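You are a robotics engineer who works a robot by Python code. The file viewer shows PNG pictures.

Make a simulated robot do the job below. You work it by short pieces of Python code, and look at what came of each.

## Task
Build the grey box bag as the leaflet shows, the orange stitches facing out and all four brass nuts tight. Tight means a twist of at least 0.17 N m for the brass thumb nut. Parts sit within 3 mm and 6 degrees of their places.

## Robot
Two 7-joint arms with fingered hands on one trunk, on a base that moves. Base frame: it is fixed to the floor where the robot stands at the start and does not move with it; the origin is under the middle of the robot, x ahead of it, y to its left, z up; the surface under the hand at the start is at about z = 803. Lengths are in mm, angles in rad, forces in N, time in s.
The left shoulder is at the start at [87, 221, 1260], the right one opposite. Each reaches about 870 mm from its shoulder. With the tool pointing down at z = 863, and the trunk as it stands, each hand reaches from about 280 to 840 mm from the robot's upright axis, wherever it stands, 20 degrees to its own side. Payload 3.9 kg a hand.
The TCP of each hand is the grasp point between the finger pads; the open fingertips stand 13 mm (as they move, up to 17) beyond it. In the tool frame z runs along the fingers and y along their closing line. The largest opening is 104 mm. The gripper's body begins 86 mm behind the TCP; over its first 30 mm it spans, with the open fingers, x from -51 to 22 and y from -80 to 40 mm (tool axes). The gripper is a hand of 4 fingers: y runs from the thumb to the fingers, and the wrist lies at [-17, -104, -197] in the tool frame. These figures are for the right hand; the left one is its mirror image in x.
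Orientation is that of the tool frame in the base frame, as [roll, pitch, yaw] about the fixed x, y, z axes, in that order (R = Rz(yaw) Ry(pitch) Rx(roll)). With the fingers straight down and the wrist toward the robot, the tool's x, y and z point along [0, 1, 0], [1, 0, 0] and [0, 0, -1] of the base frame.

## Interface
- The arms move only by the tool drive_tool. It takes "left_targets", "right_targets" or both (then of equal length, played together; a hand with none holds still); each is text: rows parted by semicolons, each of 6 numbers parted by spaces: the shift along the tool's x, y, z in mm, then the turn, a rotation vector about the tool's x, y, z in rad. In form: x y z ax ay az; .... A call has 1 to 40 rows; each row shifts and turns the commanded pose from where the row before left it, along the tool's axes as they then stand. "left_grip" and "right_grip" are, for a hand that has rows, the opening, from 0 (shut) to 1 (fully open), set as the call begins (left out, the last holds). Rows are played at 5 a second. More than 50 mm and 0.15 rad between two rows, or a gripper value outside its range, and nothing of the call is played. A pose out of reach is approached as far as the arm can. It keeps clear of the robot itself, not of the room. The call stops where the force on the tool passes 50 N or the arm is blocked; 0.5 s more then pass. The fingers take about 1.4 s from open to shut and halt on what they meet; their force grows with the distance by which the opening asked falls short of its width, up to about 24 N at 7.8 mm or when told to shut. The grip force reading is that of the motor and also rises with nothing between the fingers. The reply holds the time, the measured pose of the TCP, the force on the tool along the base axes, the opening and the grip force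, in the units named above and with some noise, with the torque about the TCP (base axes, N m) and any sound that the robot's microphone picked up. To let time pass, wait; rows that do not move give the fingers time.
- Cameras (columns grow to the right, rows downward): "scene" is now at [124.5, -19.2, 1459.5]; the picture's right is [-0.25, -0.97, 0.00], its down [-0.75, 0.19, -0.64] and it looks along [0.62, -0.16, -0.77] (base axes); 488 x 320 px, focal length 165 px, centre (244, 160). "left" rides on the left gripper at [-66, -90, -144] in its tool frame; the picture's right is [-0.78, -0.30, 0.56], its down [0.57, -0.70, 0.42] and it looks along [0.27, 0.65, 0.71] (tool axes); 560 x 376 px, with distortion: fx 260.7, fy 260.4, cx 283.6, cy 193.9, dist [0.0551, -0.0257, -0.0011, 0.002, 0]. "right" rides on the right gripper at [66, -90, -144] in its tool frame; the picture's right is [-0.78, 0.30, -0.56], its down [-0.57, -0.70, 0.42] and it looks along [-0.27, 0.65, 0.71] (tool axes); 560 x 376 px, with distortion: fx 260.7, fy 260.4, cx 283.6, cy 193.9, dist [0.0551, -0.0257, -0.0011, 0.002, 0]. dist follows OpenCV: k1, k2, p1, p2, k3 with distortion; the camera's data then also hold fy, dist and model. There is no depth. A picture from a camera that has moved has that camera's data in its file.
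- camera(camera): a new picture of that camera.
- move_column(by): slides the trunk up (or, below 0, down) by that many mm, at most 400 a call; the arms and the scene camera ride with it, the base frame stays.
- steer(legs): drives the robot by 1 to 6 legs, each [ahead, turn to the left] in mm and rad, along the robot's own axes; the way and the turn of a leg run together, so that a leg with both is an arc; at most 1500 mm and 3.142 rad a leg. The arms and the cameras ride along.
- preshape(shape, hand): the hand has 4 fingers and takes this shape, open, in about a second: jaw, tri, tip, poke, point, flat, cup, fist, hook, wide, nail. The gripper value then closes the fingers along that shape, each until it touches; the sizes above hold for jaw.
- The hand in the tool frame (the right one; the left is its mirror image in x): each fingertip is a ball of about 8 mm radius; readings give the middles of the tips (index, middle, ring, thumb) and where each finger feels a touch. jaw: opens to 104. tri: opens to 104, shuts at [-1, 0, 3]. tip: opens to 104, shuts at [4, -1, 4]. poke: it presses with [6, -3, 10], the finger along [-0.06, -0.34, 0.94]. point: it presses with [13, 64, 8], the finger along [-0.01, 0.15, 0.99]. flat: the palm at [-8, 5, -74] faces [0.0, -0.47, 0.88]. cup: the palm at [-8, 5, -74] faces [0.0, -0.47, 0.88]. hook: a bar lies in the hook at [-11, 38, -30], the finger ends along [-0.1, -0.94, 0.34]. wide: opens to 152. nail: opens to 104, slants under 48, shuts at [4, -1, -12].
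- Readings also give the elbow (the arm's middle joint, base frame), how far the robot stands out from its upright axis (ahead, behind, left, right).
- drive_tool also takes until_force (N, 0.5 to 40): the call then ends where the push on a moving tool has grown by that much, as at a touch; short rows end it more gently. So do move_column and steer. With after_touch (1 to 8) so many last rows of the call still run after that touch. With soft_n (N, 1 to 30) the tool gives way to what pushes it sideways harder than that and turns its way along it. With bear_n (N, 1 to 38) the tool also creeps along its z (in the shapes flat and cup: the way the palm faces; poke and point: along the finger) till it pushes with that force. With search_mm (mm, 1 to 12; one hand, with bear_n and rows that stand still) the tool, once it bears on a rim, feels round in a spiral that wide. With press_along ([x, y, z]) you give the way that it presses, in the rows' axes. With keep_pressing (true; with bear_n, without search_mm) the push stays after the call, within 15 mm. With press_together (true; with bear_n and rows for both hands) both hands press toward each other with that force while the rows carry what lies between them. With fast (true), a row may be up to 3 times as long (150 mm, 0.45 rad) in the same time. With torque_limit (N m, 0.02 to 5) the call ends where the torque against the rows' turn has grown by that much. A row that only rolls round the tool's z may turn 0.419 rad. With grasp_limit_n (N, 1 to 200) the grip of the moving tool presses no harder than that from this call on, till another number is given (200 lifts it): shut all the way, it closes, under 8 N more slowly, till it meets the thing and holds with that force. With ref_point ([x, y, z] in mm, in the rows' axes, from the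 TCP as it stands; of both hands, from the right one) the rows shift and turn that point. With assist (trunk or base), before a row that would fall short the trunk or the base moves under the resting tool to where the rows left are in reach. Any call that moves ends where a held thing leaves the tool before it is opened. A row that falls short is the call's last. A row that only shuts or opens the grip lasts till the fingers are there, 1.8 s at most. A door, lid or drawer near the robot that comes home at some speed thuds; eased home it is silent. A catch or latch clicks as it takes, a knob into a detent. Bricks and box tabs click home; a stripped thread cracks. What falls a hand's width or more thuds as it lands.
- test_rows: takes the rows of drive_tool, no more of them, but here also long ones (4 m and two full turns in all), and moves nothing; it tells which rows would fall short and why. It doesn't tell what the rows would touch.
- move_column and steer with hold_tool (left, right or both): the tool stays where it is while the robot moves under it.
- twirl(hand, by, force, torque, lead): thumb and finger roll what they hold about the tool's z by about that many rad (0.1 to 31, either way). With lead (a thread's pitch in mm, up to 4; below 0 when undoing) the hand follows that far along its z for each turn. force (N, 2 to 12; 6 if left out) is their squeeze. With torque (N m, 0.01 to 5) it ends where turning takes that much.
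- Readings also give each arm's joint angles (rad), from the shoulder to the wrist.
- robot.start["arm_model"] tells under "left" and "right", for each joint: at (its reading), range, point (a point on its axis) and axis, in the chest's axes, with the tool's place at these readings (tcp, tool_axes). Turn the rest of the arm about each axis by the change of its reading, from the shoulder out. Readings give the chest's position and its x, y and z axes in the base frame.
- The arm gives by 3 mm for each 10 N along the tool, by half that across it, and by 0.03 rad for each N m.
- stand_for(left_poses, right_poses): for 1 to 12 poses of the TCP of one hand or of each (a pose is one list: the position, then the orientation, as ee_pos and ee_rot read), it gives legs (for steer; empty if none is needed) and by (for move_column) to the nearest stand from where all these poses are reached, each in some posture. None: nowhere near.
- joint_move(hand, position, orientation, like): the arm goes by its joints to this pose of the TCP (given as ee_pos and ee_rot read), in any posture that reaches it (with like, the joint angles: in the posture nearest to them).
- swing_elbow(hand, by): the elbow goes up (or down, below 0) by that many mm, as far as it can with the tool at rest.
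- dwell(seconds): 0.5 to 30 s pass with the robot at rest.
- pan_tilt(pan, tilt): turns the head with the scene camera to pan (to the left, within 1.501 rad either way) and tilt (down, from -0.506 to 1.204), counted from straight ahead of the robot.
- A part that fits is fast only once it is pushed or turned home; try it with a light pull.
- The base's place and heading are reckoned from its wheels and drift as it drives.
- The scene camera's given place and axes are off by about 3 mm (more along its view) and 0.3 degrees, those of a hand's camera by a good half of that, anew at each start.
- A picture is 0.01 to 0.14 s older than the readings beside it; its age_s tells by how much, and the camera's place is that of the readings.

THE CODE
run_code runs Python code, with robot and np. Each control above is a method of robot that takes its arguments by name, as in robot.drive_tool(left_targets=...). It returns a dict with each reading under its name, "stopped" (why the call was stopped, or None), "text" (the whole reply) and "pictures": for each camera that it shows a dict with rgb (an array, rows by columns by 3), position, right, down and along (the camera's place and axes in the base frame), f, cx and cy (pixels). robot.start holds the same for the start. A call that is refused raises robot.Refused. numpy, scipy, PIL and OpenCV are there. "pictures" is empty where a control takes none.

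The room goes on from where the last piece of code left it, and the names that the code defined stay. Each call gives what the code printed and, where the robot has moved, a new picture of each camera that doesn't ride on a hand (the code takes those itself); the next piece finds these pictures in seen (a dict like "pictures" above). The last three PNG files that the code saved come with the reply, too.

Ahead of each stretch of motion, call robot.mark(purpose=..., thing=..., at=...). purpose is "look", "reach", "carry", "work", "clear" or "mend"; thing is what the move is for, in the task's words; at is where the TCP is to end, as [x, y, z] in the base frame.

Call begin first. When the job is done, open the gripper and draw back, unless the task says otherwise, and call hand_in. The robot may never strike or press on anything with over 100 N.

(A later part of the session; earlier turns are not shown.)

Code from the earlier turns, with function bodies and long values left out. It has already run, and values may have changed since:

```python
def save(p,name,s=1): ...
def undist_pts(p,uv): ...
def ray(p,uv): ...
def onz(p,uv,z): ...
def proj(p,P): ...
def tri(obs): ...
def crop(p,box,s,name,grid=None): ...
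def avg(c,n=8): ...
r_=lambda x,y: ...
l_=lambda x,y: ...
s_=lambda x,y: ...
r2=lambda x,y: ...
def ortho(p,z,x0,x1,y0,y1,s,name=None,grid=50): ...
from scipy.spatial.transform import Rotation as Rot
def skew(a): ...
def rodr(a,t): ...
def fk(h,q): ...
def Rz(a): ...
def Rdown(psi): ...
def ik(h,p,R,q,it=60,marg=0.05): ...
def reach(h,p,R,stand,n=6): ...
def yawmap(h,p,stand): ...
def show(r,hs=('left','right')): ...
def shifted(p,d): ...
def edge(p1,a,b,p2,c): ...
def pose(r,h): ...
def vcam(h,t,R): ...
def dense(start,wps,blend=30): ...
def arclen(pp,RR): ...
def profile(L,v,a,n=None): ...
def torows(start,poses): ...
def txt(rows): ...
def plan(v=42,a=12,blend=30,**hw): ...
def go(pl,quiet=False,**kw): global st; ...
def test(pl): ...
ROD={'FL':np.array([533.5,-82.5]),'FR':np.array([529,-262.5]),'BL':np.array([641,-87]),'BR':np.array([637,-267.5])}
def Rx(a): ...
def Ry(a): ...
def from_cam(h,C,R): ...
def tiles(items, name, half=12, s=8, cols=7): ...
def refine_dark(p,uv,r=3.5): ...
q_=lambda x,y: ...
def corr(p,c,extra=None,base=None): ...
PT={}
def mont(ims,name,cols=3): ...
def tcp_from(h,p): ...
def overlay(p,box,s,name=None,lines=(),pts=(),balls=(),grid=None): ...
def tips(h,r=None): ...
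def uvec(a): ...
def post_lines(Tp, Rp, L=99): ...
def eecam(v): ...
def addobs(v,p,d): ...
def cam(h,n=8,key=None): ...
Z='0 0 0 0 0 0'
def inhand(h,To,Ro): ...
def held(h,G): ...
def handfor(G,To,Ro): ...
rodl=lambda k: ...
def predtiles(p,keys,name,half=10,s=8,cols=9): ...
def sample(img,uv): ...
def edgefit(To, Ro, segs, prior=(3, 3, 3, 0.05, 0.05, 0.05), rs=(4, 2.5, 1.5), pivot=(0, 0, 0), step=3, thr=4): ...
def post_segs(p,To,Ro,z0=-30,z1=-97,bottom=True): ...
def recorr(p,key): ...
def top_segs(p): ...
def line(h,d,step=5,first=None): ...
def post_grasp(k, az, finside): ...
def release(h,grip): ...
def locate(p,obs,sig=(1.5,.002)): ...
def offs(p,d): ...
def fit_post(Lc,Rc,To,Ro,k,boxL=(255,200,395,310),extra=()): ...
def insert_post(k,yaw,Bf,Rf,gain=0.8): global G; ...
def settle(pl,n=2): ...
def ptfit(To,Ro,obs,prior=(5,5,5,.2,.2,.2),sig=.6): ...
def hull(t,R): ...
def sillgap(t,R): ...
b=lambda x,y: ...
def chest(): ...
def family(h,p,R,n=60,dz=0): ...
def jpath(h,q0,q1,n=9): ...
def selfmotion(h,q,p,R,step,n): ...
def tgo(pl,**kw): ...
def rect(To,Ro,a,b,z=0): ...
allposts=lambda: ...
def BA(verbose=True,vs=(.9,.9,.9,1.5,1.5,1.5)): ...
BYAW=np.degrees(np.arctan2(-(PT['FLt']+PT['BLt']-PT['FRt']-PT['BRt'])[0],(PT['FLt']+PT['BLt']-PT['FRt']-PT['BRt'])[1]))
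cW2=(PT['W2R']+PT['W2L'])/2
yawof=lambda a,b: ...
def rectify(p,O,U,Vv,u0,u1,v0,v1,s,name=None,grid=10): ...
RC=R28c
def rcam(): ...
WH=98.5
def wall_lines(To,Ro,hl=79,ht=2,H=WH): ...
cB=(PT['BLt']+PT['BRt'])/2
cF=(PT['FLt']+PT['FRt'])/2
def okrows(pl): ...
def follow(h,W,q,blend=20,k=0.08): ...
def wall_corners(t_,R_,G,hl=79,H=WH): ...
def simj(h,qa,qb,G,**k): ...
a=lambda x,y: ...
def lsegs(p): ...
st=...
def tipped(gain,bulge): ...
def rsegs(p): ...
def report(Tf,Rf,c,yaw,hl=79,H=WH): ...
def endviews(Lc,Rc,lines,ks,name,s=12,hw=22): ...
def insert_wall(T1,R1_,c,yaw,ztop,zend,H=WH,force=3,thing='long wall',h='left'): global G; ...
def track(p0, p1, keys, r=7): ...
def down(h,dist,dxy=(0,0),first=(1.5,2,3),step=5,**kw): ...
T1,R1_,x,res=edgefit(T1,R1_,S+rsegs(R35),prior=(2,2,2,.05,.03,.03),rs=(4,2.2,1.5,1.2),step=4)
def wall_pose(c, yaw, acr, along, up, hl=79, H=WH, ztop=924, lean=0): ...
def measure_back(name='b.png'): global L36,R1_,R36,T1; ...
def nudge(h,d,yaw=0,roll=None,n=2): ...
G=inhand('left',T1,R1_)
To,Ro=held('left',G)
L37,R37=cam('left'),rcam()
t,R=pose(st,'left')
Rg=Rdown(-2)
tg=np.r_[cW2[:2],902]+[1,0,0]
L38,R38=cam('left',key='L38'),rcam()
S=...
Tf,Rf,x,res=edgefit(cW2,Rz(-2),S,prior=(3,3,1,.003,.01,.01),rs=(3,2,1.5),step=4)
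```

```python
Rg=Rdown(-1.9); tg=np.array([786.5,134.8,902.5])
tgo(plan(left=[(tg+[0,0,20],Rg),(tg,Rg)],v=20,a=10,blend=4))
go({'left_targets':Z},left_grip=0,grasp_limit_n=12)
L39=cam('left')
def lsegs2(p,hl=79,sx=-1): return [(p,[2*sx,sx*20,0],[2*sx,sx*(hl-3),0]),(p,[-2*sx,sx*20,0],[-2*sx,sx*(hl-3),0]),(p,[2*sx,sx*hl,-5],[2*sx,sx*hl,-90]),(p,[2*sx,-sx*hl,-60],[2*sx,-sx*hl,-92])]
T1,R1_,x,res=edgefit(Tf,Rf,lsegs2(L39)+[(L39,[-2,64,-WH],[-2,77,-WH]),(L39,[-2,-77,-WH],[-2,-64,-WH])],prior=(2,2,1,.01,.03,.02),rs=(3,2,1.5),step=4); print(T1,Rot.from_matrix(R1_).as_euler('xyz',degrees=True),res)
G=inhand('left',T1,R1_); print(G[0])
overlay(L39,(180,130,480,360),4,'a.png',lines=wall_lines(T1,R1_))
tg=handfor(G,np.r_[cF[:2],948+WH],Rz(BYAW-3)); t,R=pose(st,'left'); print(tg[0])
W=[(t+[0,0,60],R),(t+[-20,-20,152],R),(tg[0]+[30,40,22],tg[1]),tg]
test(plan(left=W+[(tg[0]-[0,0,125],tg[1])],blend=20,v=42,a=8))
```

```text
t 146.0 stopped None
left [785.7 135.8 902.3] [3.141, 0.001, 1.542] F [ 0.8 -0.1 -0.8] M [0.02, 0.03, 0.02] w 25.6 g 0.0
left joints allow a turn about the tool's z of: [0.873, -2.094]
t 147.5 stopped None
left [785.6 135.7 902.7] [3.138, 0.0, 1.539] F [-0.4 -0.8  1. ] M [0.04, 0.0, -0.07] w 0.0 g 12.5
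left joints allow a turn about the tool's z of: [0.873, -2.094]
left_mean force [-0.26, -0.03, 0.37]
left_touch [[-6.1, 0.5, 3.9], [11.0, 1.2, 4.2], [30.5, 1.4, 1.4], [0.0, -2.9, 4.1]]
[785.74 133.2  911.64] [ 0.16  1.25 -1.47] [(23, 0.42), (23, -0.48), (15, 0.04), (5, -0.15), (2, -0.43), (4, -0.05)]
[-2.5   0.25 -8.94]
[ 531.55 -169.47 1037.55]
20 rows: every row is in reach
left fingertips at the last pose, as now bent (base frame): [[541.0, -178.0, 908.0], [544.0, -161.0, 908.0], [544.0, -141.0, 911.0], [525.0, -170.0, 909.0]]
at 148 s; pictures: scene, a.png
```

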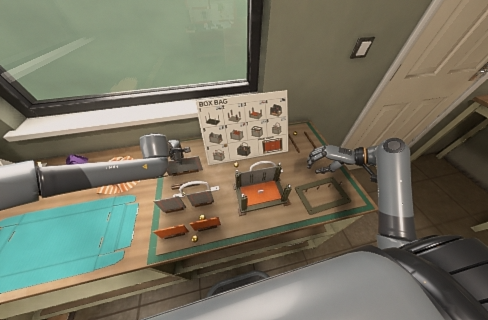

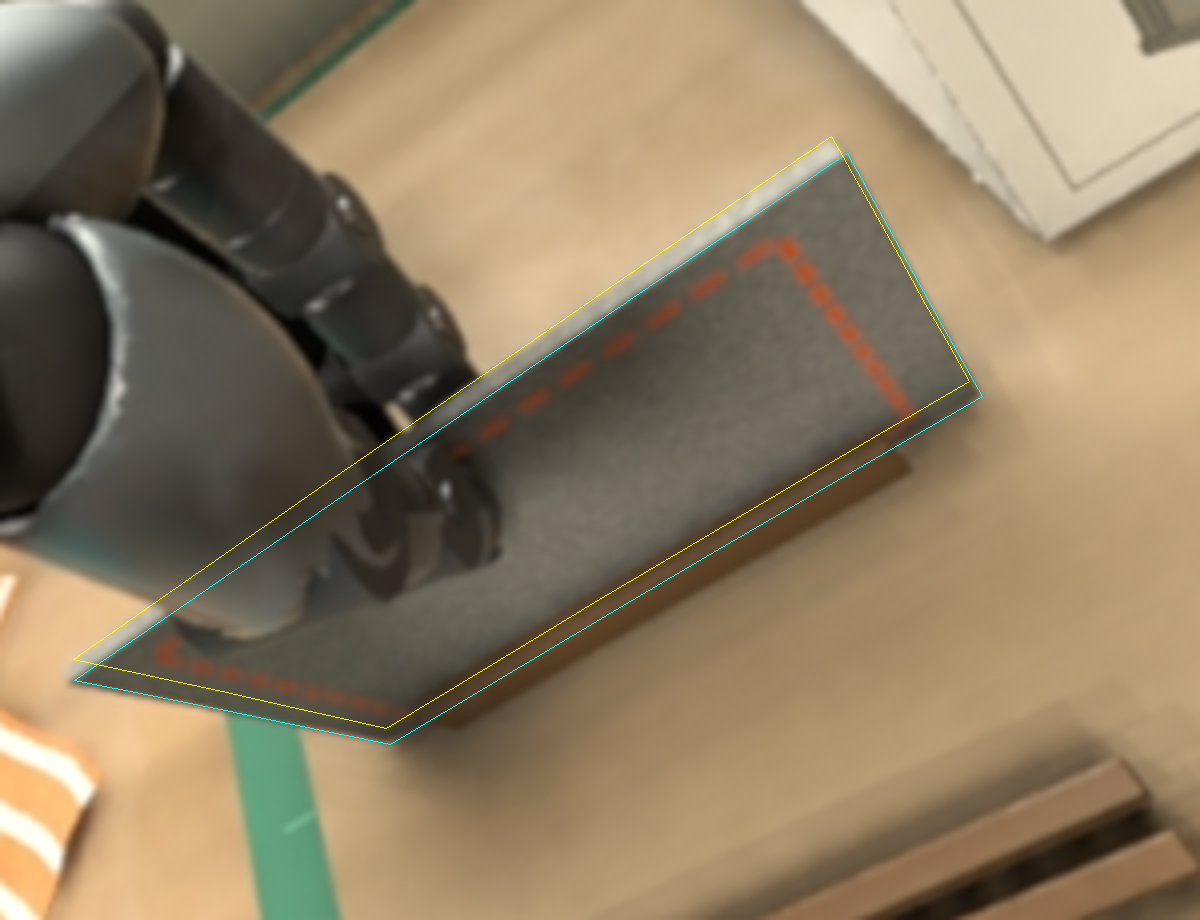

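```python
tg=handfor(G,np.r_[cF[:2],935+WH],Rz(BYAW-3.5)); t,R=pose(st,'left')
W=[(t+[0,0,60],R),(t+[-20,-20,152],R),(tg[0]+[25,30,36],tg[1]),(tg[0]+[0,0,24],tg[1]),tg]
robot.mark(purpose='carry',thing='long wall',at=tg[0].tolist())
tgo(settle(plan(left=W,blend=16,v=42,a=8),3),grasp_limit_n=16)
print(st['left_joint angles'],st['left_elbow'])
KR=['FLt','BLt','FRt','BRt','h1R','h2L','frBL','S1R','lfTL','lfTR']
def rcam(verbose=False):
    q=dict(RC); q['rgb']=avg('right')['rgb']; return locate(q,track(RC,q,KR),sig=(.7,.001))
L40,R40=cam('left',key='L40'),rcam()
To,Ro=held('left',G); Ro=Rz(3.5)@Ro
overlay(L40,(170,120,500,376),4.2,'a.png',lines=wall_lines(To,Ro)+allposts(),pts=[PT[k+'t'] for k in ROD])
overlay(R40,(90,0,250,190),5.5,'b.png',lines=wall_lines(To,Ro)+allposts())
predtiles(L40,['FLt','BLt','FRt','BRt','h1R','h1L','h2L','h2R','S1R','S1L','lfTL','lfTR'],'c.png',half=12,cols=7)
```

```text
t 151.9 stopped None
left [ 535.  -172.2 1027.3] [3.117, 0.006, 1.469] F [-0.7 -0.1  0. ] M [-0.01, -0.01, -0.02] w 0.0 g 16.2
left joints allow a turn about the tool's z of: [1.396, -1.047]
left_mean force [0.38, -0.21, -0.8]
left_touch [[-7.8, 3.3, 4.0], [11.2, 2.3, 3.7], [29.6, 0.7, 0.2], [1.4, -2.4, 3.1]]
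[1.751, 0.337, -1.613, 2.103, 0.955, -1.506, 2.131] [522.9, 184.4, 1317.5]
tracked ['FLt', 'BRt', 'frBL', 'lfTL', 'lfTR']
locate [ 0.6  -0.05 -0.47 -0.1   0.23 -0.34] [0.21 0.53 0.35 0.13 0.13]
at 152 s; pictures: scene, a.png, b.png, c.png
```

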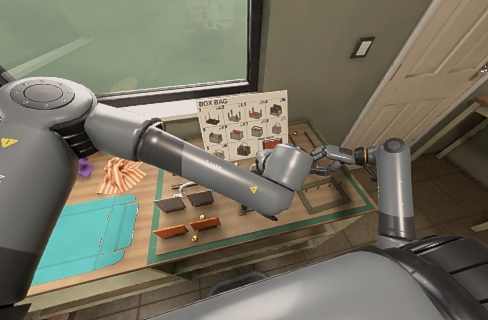

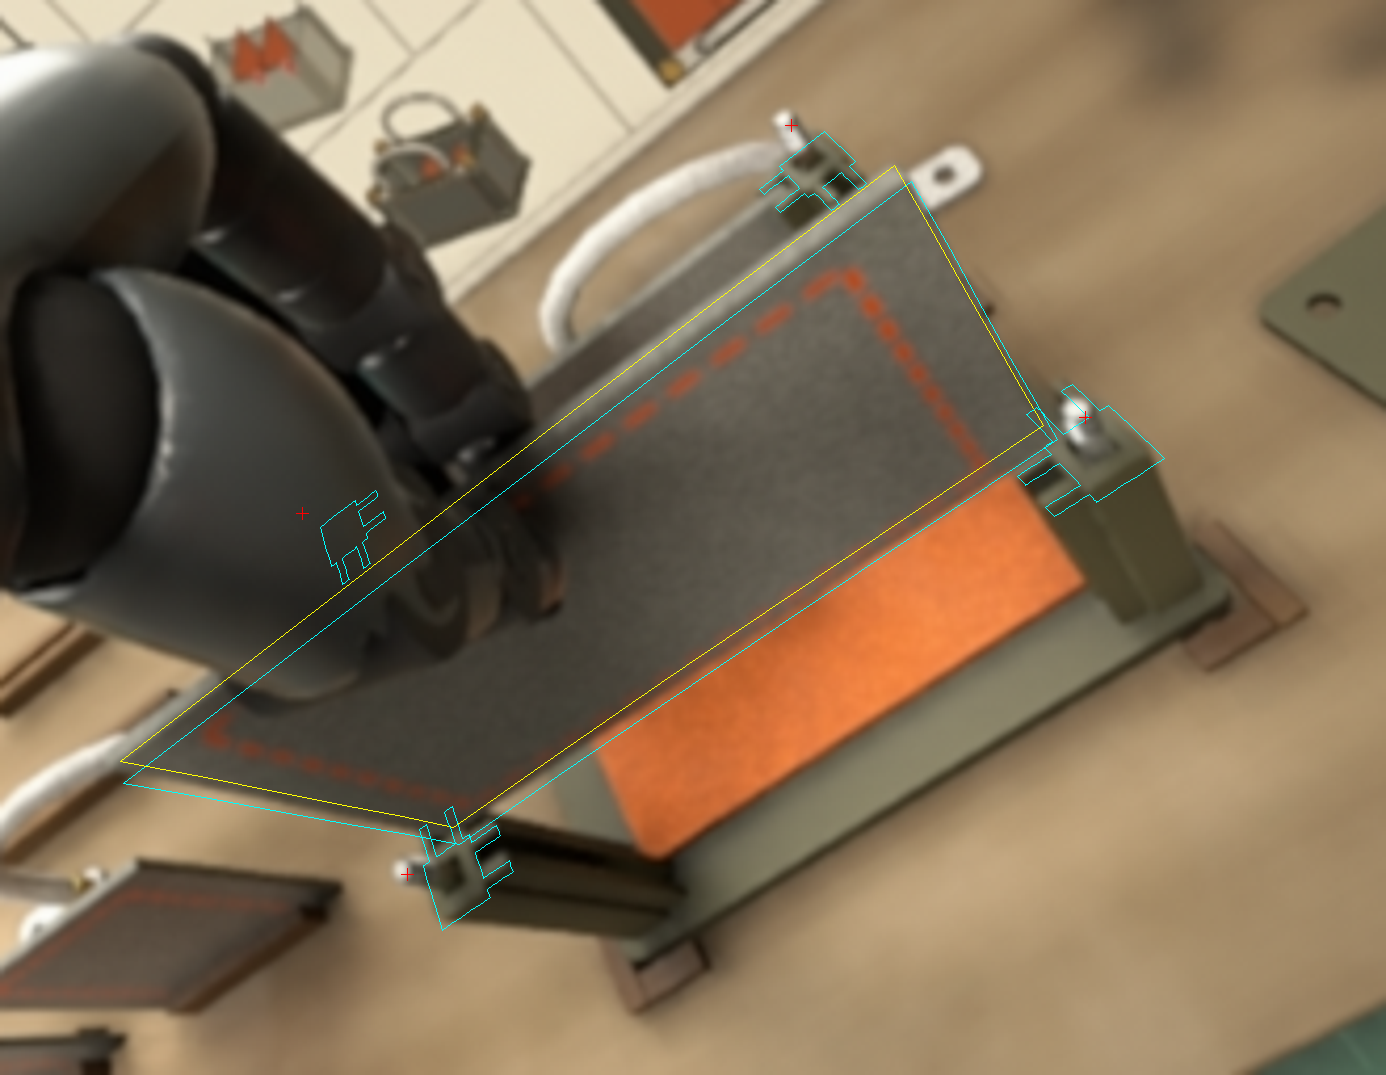

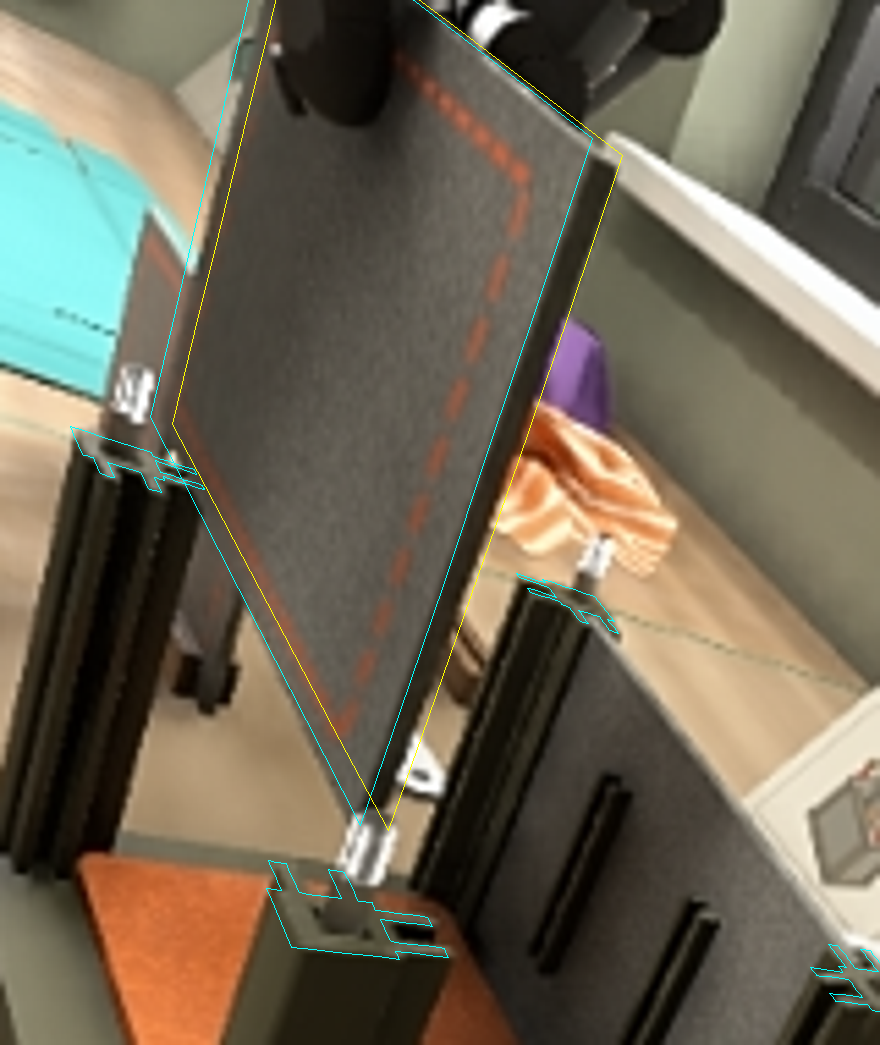

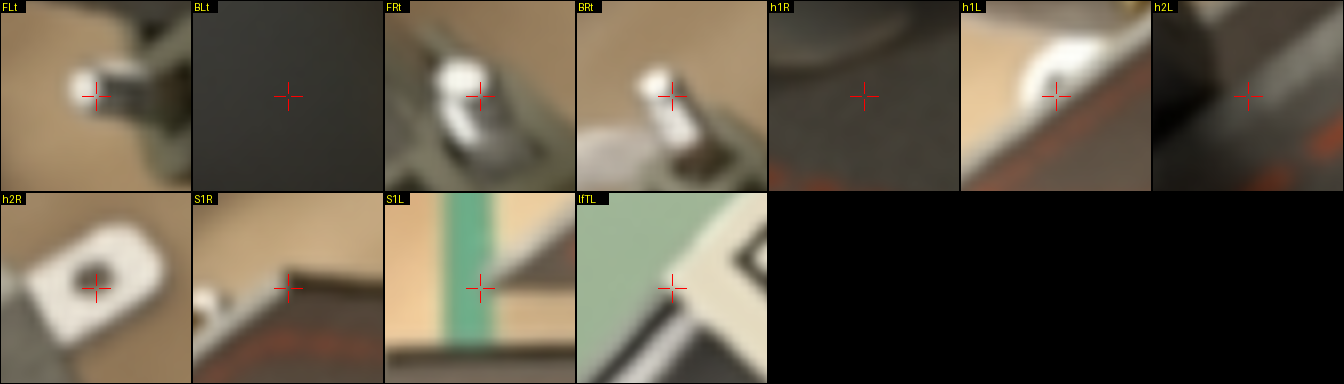

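```python
import inspect
Lc=locate(L40,offs(L40,{'FLt':(-11,-7),'FRt':(-18,-17),'BRt':(-17,-12),'h2R':(-3,-9),'S1R':(-4,-12),'S1L':(2,-3),'lfTL':(-6,-5)}))
To,Ro=held('left',G); Ro=Rz(3.5)@Ro
report(To,Ro,cF,BYAW)
ln=wall_lines(To,Ro)
overlay(Lc,(0,0,560,376),2.5,'a.png',lines=ln)
overlay(R40,(0,0,560,376),2.5,'b.png',lines=ln)
```

```text
locate [-1.42 -0.84 -1.38  3.11  0.41 -0.69] [0.57 0.36 0.63 0.6  0.51 0.84 0.35]
ends (across,along,up) [ 3.54 -2.91 14.03] [ 3.35 -2.91 13.49] rot [-0.19  0.05  0.07]
at 152 s; pictures: a.png, b.png
```

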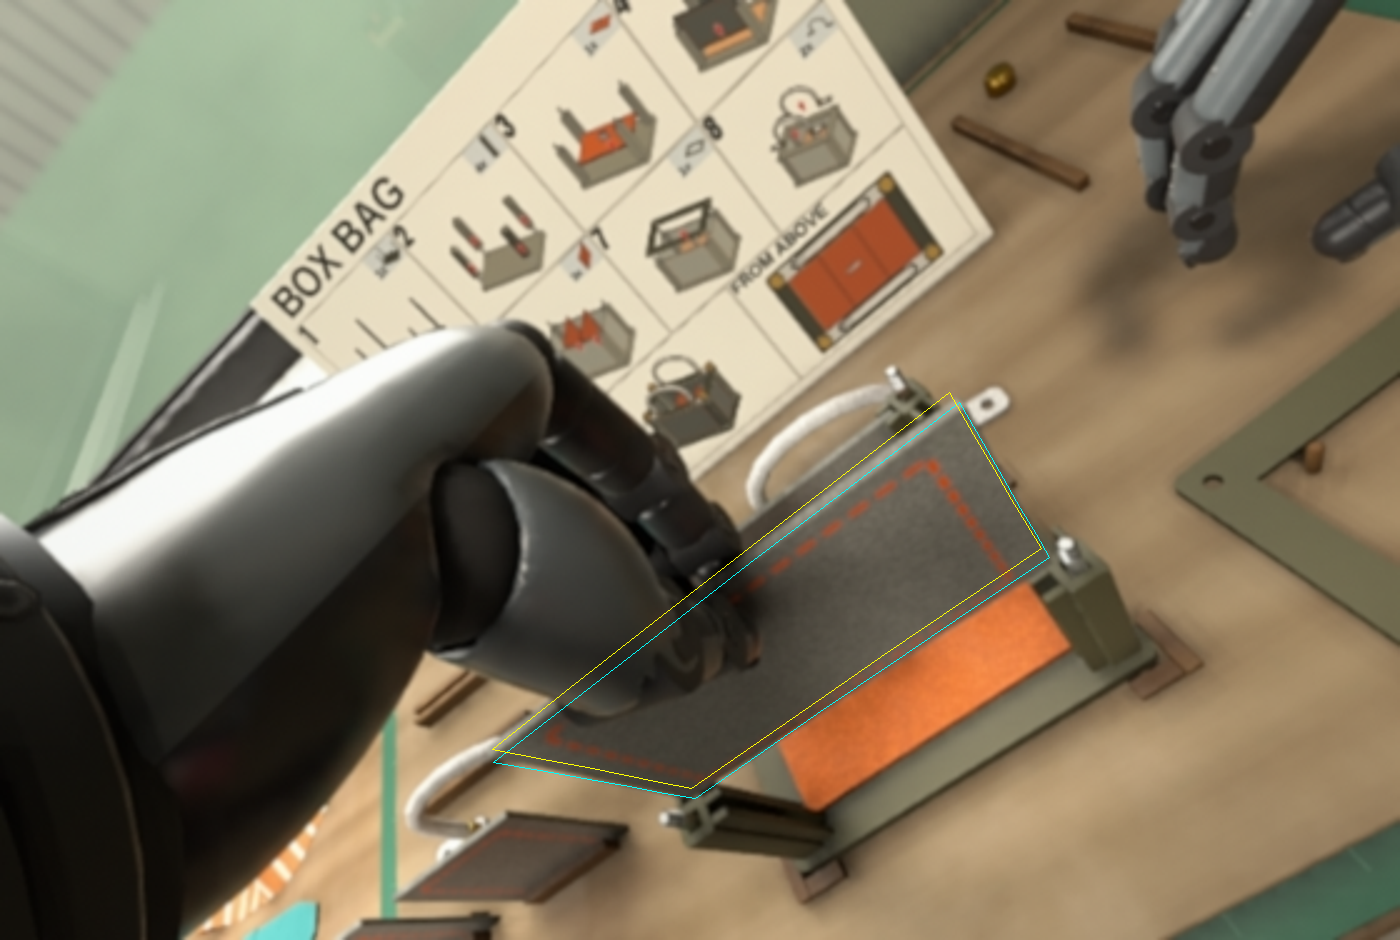

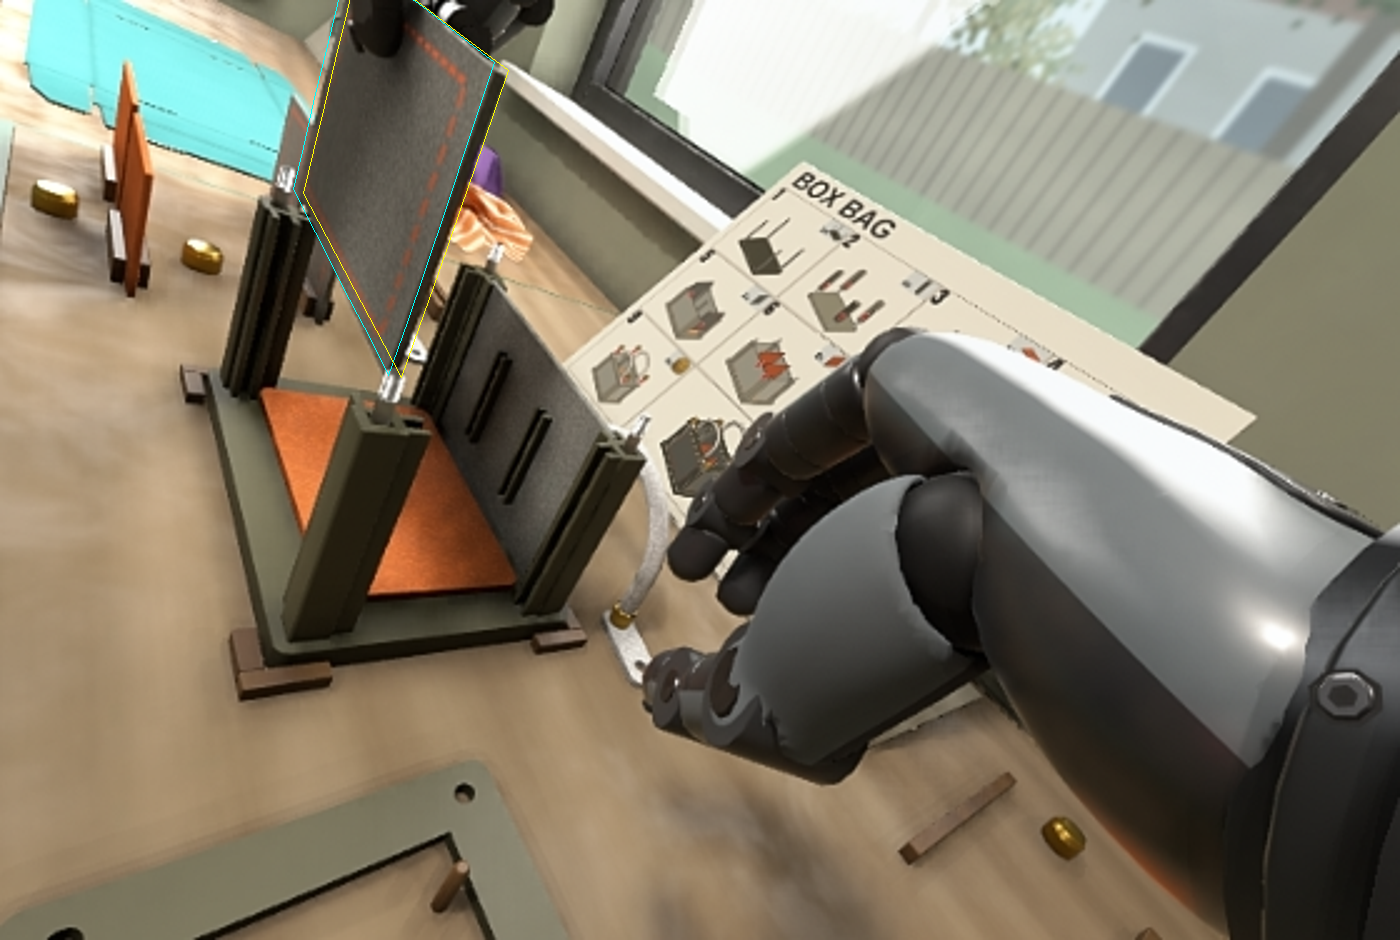

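```python
def rsegsF(p): return [(p,[-2,-72,-WH],[-2,72,-WH]),(p,[-2,-79,-5],[-2,-79,-90]),(p,[2,-79,-5],[2,-79,-85]),(p,[-2,79,-40],[-2,79,-90]),(p,[2,-76,0],[2,-50,0])]
def lsegsF(p): return lsegs2(p)+[(p,[-2,-68,-WH],[-2,70,-WH])]
Tf,Rf,x,res=edgefit(To,Ro,lsegsF(Lc)+rsegsF(R40),rs=(2.5,1.5,1.2))
print(x,res); report(Tf,Rf,cF,BYAW)
ln=wall_lines(Tf,Rf)
endviews(Lc,R40,ln,('FL','FR'),'a.png')
```

```text
[ 0.95 -1.18 -1.35  0.01  0.01 -0.02] [(31, 0.29), (30, -0.41), (17, -0.05), (40, 0.22), (22, -0.83), (37, 0.28), (35, -0.27), (15, 0.05), (2, -0.46)]
ends (across,along,up) [ 2.26 -3.01 11.87] [ 4.45 -3.03 12.97] rot [ 0.4   0.68 -0.79]
at 152 s; pictures: a.png
```

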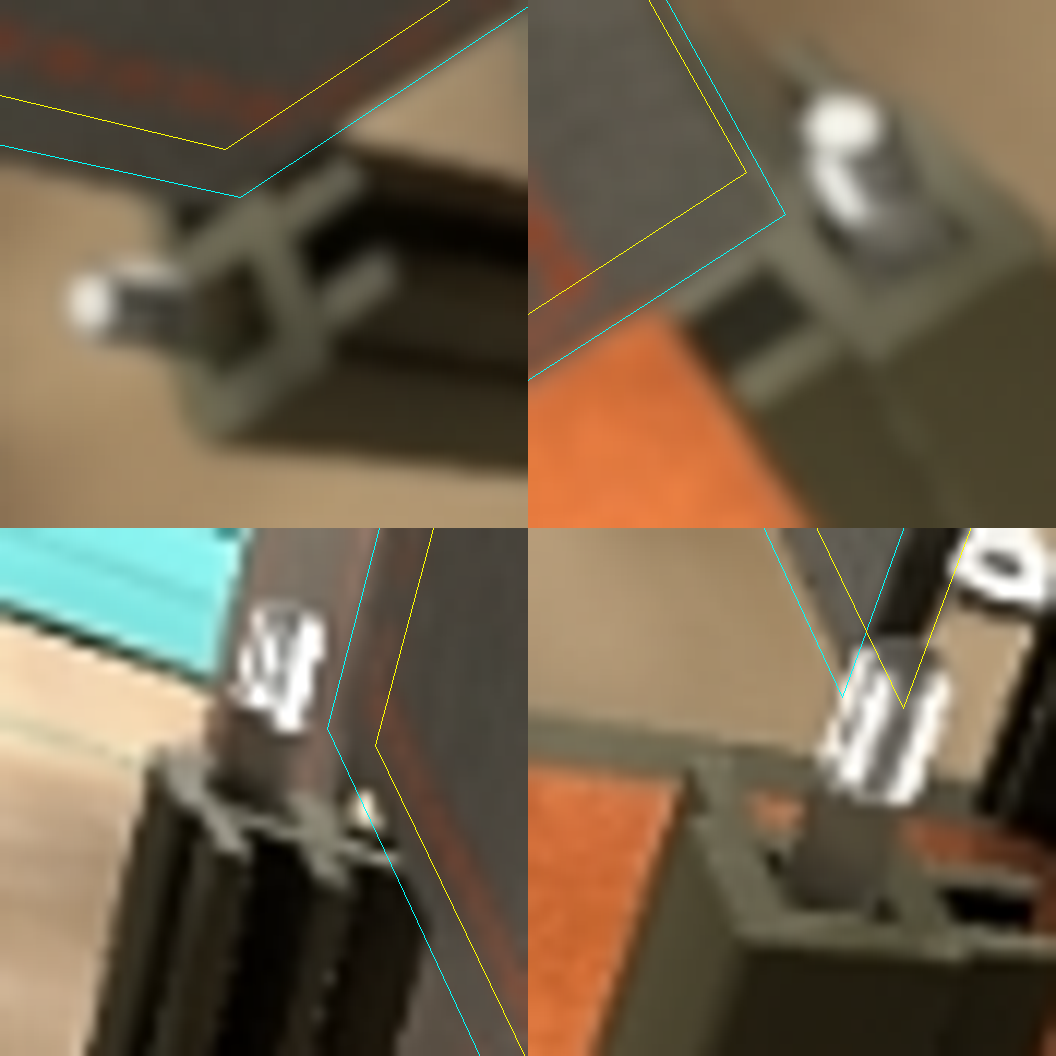

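```python
endviews(Lc,R40,allposts(),('FL','FR'),'a.png')
```

```text
at 152 s; pictures: a.png
```

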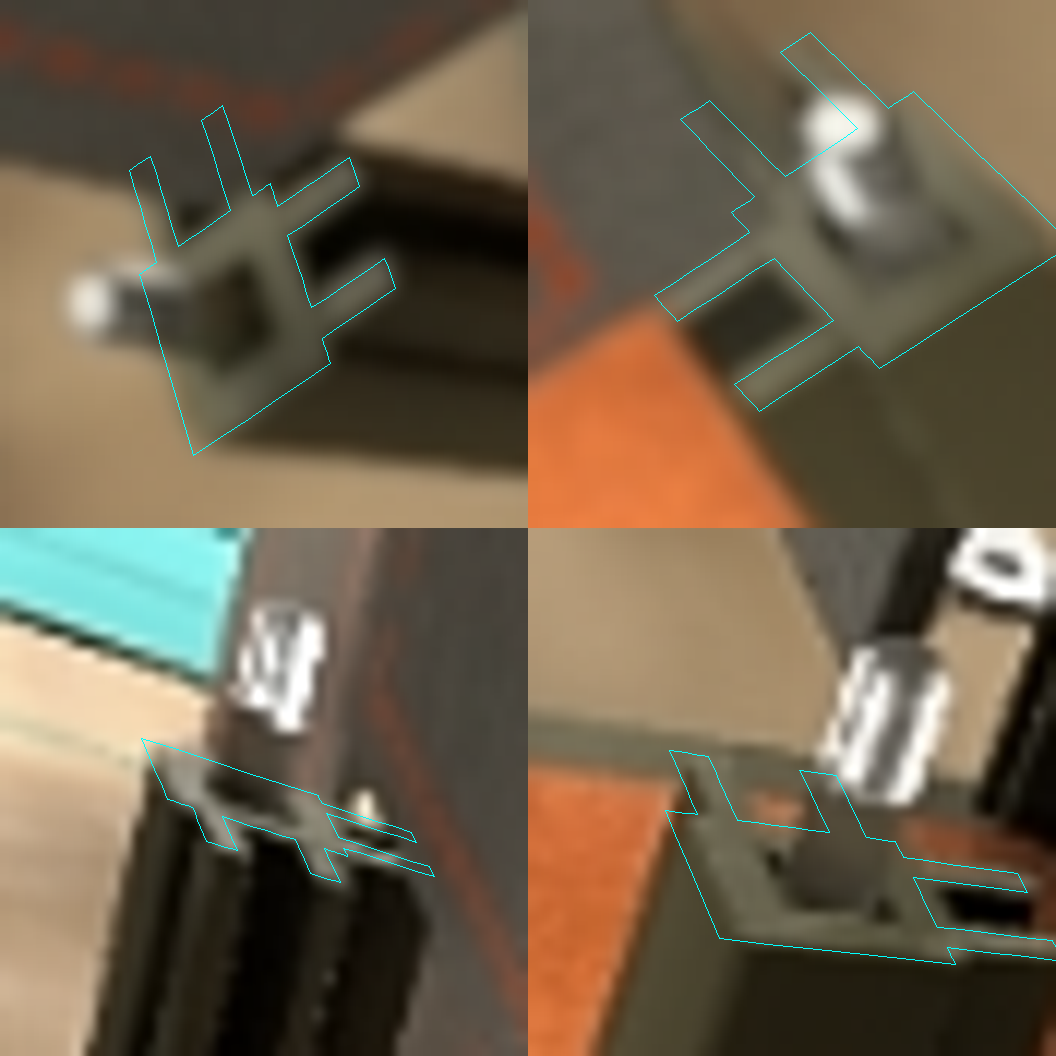

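```python
G=inhand('left',Tf,Rf)
tt,Rt=handfor(G,np.r_[cF[:2],924+3+WH],Rz(BYAW))
robot.mark(purpose='carry',thing='front long wall',at=(tt-[0,0,101]).tolist())
t,R=pose(st,'left'); print(tt-t)
mid=(t*.3+tt*.7+[0,0,1],Rt)
tgo(settle({'left_targets':txt(torows((t,R),[mid,(tt,Rt)]))},3),until_force=3)
L41=cam('left'); R41=rcam()
L41=locate(L41,track(Lc,L41,['FLt','FRt','h2R','S1R','S1L','lfTL']))
To,Ro=held('left',G); report(To,Ro,cF,BYAW)
Tf,Rf,x,res=edgefit(To,Ro,lsegsF(L41)+rsegsF(R41),rs=(2.5,1.5,1.2))
print(x,res); report(Tf,Rf,cF,BYAW)
endviews(L41,R41,wall_lines(Tf,Rf),('FL','FR'),'a.png')
```

```text
[-4.35  3.81 -9.45]
t 153.1 stopped None
left [ 529.4 -166.6 1014.2] [3.105, 0.006, 1.486] F [ 0.  -0.6 -0.2] M [0.0, -0.01, 0.03] w 0.0 g 15.4
left joints allow a turn about the tool's z of: [1.396, -1.047]
left_mean force [0.01, 0.12, -0.85]
left_touch [[-7.8, 3.2, 5.0], [10.8, 2.1, 4.2], [29.9, 0.7, -0.3], [1.6, -1.1, 3.1]]
tracked ['BRt', 'h1R', 'frBL', 'lfTL', 'lfTR']
locate [ 0.37 -0.24 -0.33 -0.03  0.22 -0.15] [0.6  0.09 0.23 0.1  0.11]
tracked ['FRt', 'S1R', 'S1L', 'lfTL']
locate [-1.62 -1.18  0.77  1.13 -5.01 -2.99] [0.26 0.72 0.09 1.22]
ends (across,along,up) [-1.04  2.32 -1.17] [-1.56  2.32 -0.17] rot [ 0.36 -0.    0.19]
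[ 0.4  -0.99  3.04  0.01 -0.01  0.01] [(31, 0.37), (30, -0.3), (16, -0.11), (7, 0.0), (39, 0.24), (21, -0.12), (35, 0.35), (33, -0.24), (2, 0.64), (3, -0.54)]
ends (across,along,up) [0.48 2.82 0.73] [-1.16  2.78  4.05] rot [ 1.21 -0.32  0.59]
at 153 s; pictures: scene, a.png
```

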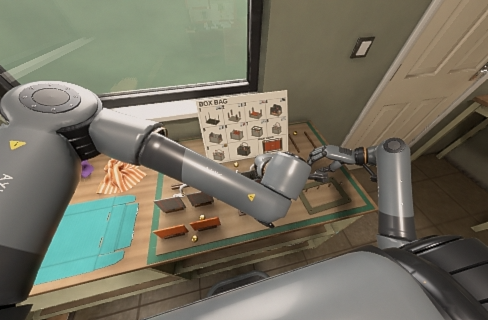

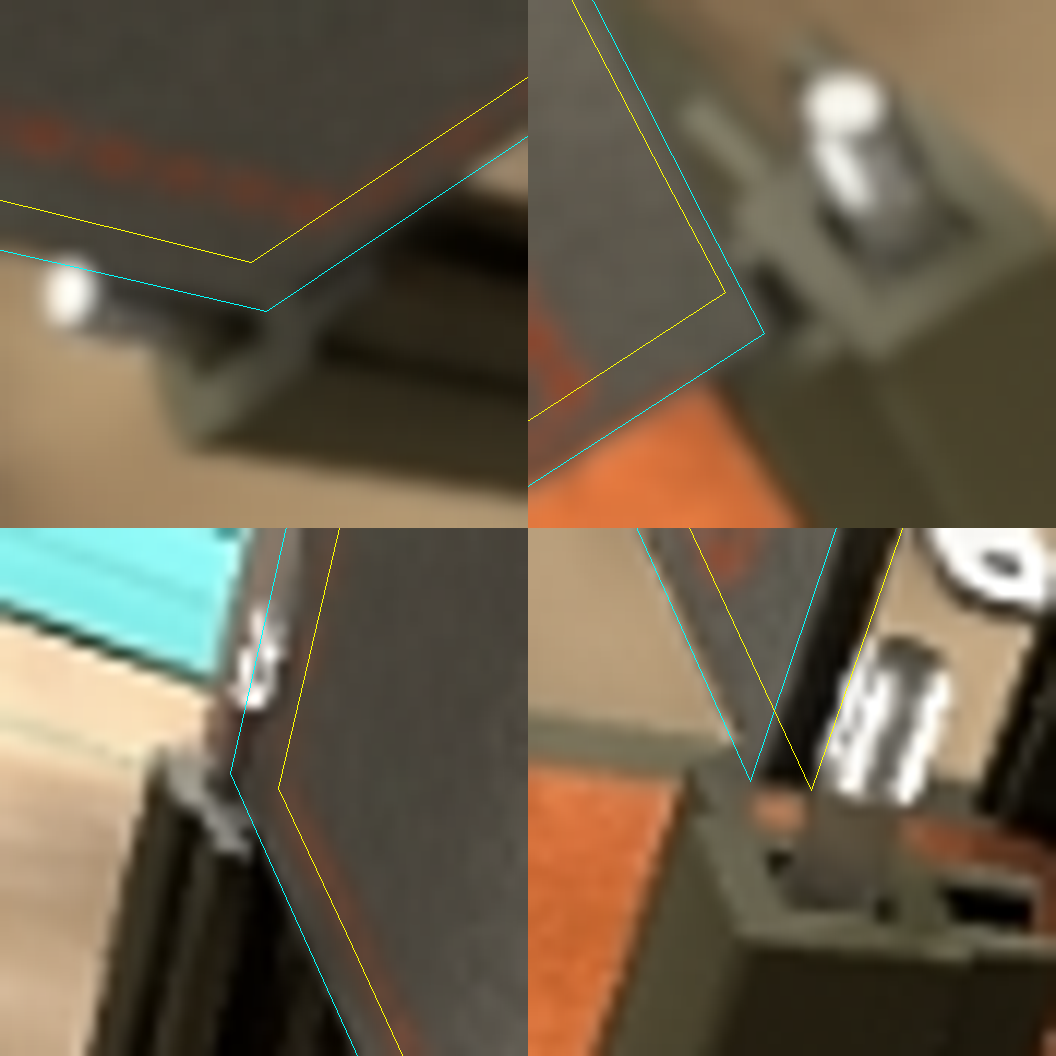

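```python
r=robot.camera(camera='left'); print(r['text'][:600])
L41u=cam('left')
predtiles(L41u,['FLt','FRt','BRt','h2R','S1R','S1L','lfTL','frBL','lfTR'],'a.png',half=10,s=8,cols=5)
predtiles(Lc,['FLt','FRt','BRt','h2R','S1R','S1L','lfTL','frBL','lfTR'],'b.png',half=10,s=8,cols=5)
```

```text
taken
at 153 s; pictures: a.png, b.png
```

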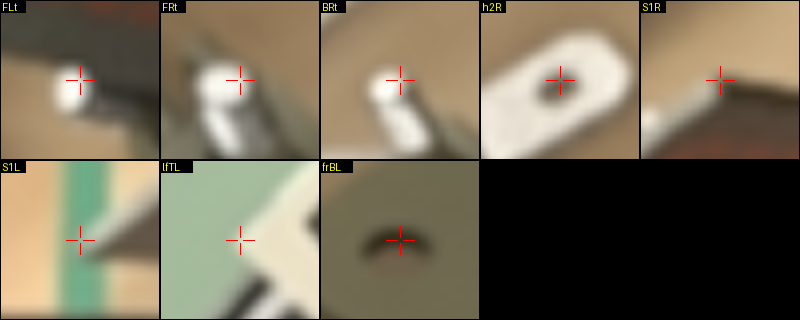

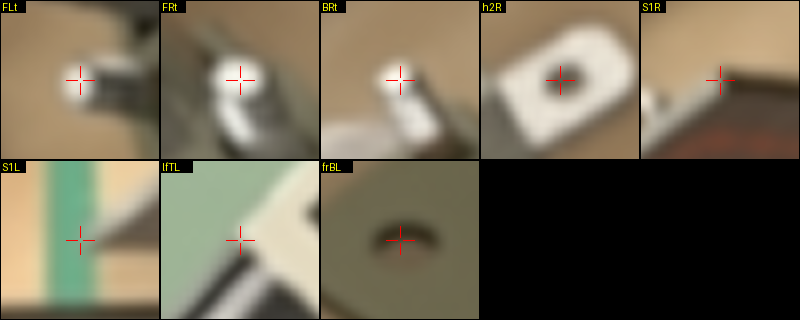

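```python
L41=locate(L41u,offs(L41u,{'FLt':(-10,9),'FRt':(-17,5),'BRt':(-13,8),'h2R':(-5,8),'S1R':(-1,5),'S1L':(-6,6),'lfTL':(-5,3),'frBL':(-6,9)}))
Tf,Rf,x,res=edgefit(Tf,Rf,lsegsF(L41)+rsegsF(R41),rs=(2.,1.5,1.2))
print(x,res); report(Tf,Rf,cF,BYAW)
# the wall relative to the left camera should be the same as before if it has not slipped
def relcam(p,T,R):
    A=np.stack([p['right'],p['down'],p['along']],1); return A.T@(T-p['position']),A.T@R
def fromrel(p,rel):
    A=np.stack([p['right'],p['down'],p['along']],1); return p['position']+A@rel[0],A@rel[1]
T0,R0,_,_=edgefit(*wall_pose(cF,BYAW,(2.26,4.45),-3,(11.87,12.97),lean=.68),lsegsF(Lc)+rsegsF(R40),rs=(1.5,1.2))
report(T0,R0,cF,BYAW)
T1,R1=fromrel(L41,relcam(Lc,T0,R0)); report(T1,R1,cF,BYAW)
endviews(L41,R41,wall_lines(T1,R1)+[(l,(255,0,255)) for l in allposts()],('FL','FR'),'a.png')
```

```text
locate [-0.12 -1.55 -0.23  0.28 -0.72 -0.11] [0.22 0.64 0.44 0.38 0.71 0.09 0.38 0.5 ]
[ 0.54  0.35 -1.   -0.01  0.   -0.  ] [(31, 0.39), (30, -0.33), (14, -0.21), (7, -0.42), (40, 0.24), (25, -0.43), (35, 0.35), (33, -0.26), (15, 0.44), (1, -0.16)]
ends (across,along,up) [0.33 2.36 0.37] [-0.52  2.35  2.39] rot [ 0.74 -0.15  0.31]
ends (across,along,up) [ 2.25 -3.01 11.85] [ 4.45 -3.03 12.93] rot [ 0.39  0.69 -0.79]
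ends (across,along,up) [0.55 1.09 0.16] [-0.05  1.08  0.7 ] rot [ 0.2  -0.07  0.22]
at 153 s; pictures: a.png
```

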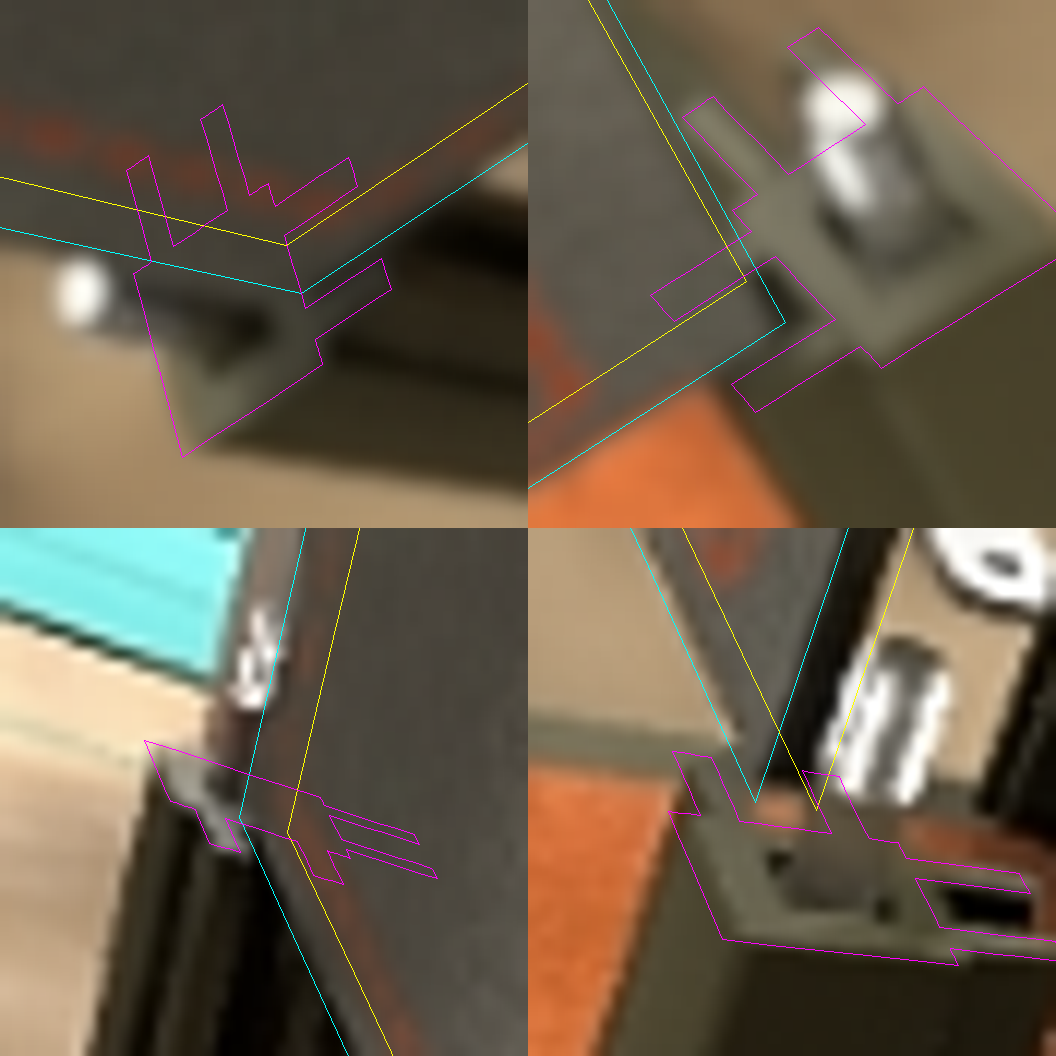

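```python
t,R=pose(st,'left')
d=Rz(BYAW)@np.array([0.2,-2.6,0.3])
P=[(t+d*.6,R),(t+d,R),(t+d,R),(t+d-[0,0,1.5],R),(t+d-[0,0,3.3],R)]
go(settle({'left_targets':txt(torows((t,R),P))},2),until_force=3)
L42u=cam('left'); R42=rcam()
KL=['FLt','FRt','BRt','h2R','S1R','S1L','lfTL','frBL']
L42=locate(L42u,track(L41,L42u,KL))
T1,R1=fromrel(L42,relcam(L41,Tf,Rf)); report(T1,R1,cF,BYAW)
T2,R2,x,res=edgefit(T1,R1,lsegsF(L42)+rsegsF(R42),rs=(2.,1.5,1.2)); report(T2,R2,cF,BYAW)
endviews(L42,R42,[],('FL','FR'),'a.png')
```

```text
t 154.7 stopped None
left [ 530.4 -169.1 1012.3] [3.105, 0.006, 1.486] F [-0.2  0.9 -0.6] M [0.02, -0.03, 0.0] w 0.0 g 15.8
left joints allow a turn about the tool's z of: [1.396, -1.047]
left_mean force [0.06, -0.21, -0.08]
left_touch [[-8.0, 2.5, 3.5], [11.1, 2.3, 4.5], [29.6, 1.4, 0.1], [1.9, -1.4, 2.4]]
tracked ['h1R', 'frBL', 'lfTL', 'lfTR']
locate [ 0.18 -0.08 -0.28 -0.03  0.28 -0.02] [0.14 0.08 0.15 0.15]
tracked ['FLt', 'FRt', 'BRt', 'h2R', 'S1R', 'S1L', 'lfTL', 'frBL']
locate [-0.91 -1.46 -0.39  0.62 -0.53  0.16] [0.42 0.19 0.24 0.17 0.09 0.29 0.2  0.12]
ends (across,along,up) [ 0.59  0.07 -1.72] [-0.31  0.05  0.36] rot [ 0.75 -0.13  0.32]
ends (across,along,up) [ 0.33 -0.68 -1.12] [-0.38 -0.68  0.22] rot [ 0.48 -0.18  0.26]
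at 155 s; pictures: scene, a.png
```

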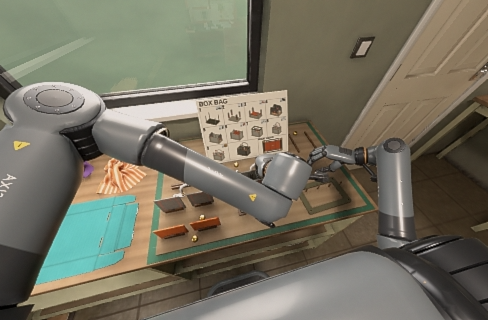

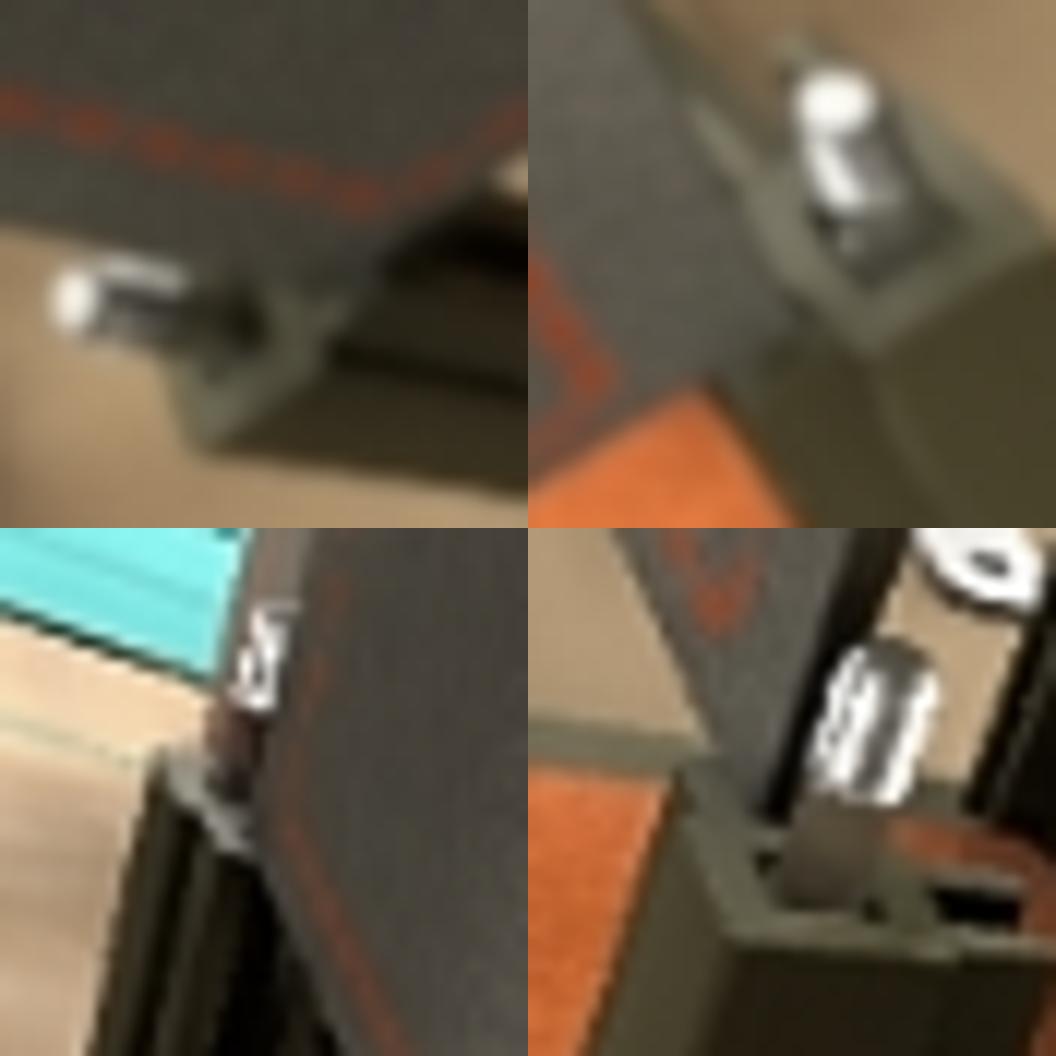

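```python
t,R=pose(st,'left')
P=[(t-[0,0,1.5],R),(t-[0,0,3.5],R),(t-[0,0,6],R)]
go(settle({'left_targets':txt(torows((t,R),P))},1),until_force=3)
L43u=cam('left'); R43=rcam()
L43=locate(L43u,track(L42,L43u,KL))
T1,R1=fromrel(L43,relcam(L42,T2,R2)); report(T1,R1,cF,BYAW)
T3,R3,x,res=edgefit(T1,R1,lsegsF(L43)+rsegsF(R43),rs=(2.,1.5,1.2)); report(T3,R3,cF,BYAW)
endviews(L43,R43,[],('FL','FR'),'a.png')
```

```text
t 155.7 stopped None
left [ 531.3 -168.5 1006.7] [3.105, 0.006, 1.486] F [-0.7 -0.6 -0.3] M [-0.01, 0.0, 0.01] w 0.0 g 16.1
left joints allow a turn about the tool's z of: [1.571, -1.047]
left_touch [[-7.6, 2.6, 4.3], [11.3, 1.9, 4.2], [30.2, 0.2, 0.2], [0.7, -0.5, 2.4]]
tracked ['BRt', 'h1R', 'frBL', 'lfTL', 'lfTR']
locate [ 0.39 -0.21 -0.34 -0.06  0.38  0.04] [0.66 0.24 0.18 0.02 0.12]
tracked ['FLt', 'FRt', 'BRt', 'h2R', 'S1R', 'S1L', 'lfTL', 'frBL']
locate [-2.51 -2.61 -0.19  1.67 -0.91 -0.52] [0.27 0.18 0.13 0.12 0.31 0.49 0.25 0.12]
ends (across,along,up) [-0.28 -1.08 -6.51] [-0.89 -1.08 -5.  ] rot [ 0.55 -0.2   0.22]
ends (across,along,up) [ 0.15 -1.32 -7.06] [-0.48 -1.33 -5.83] rot [ 0.44 -0.04  0.23]
at 156 s; pictures: scene, a.png
```

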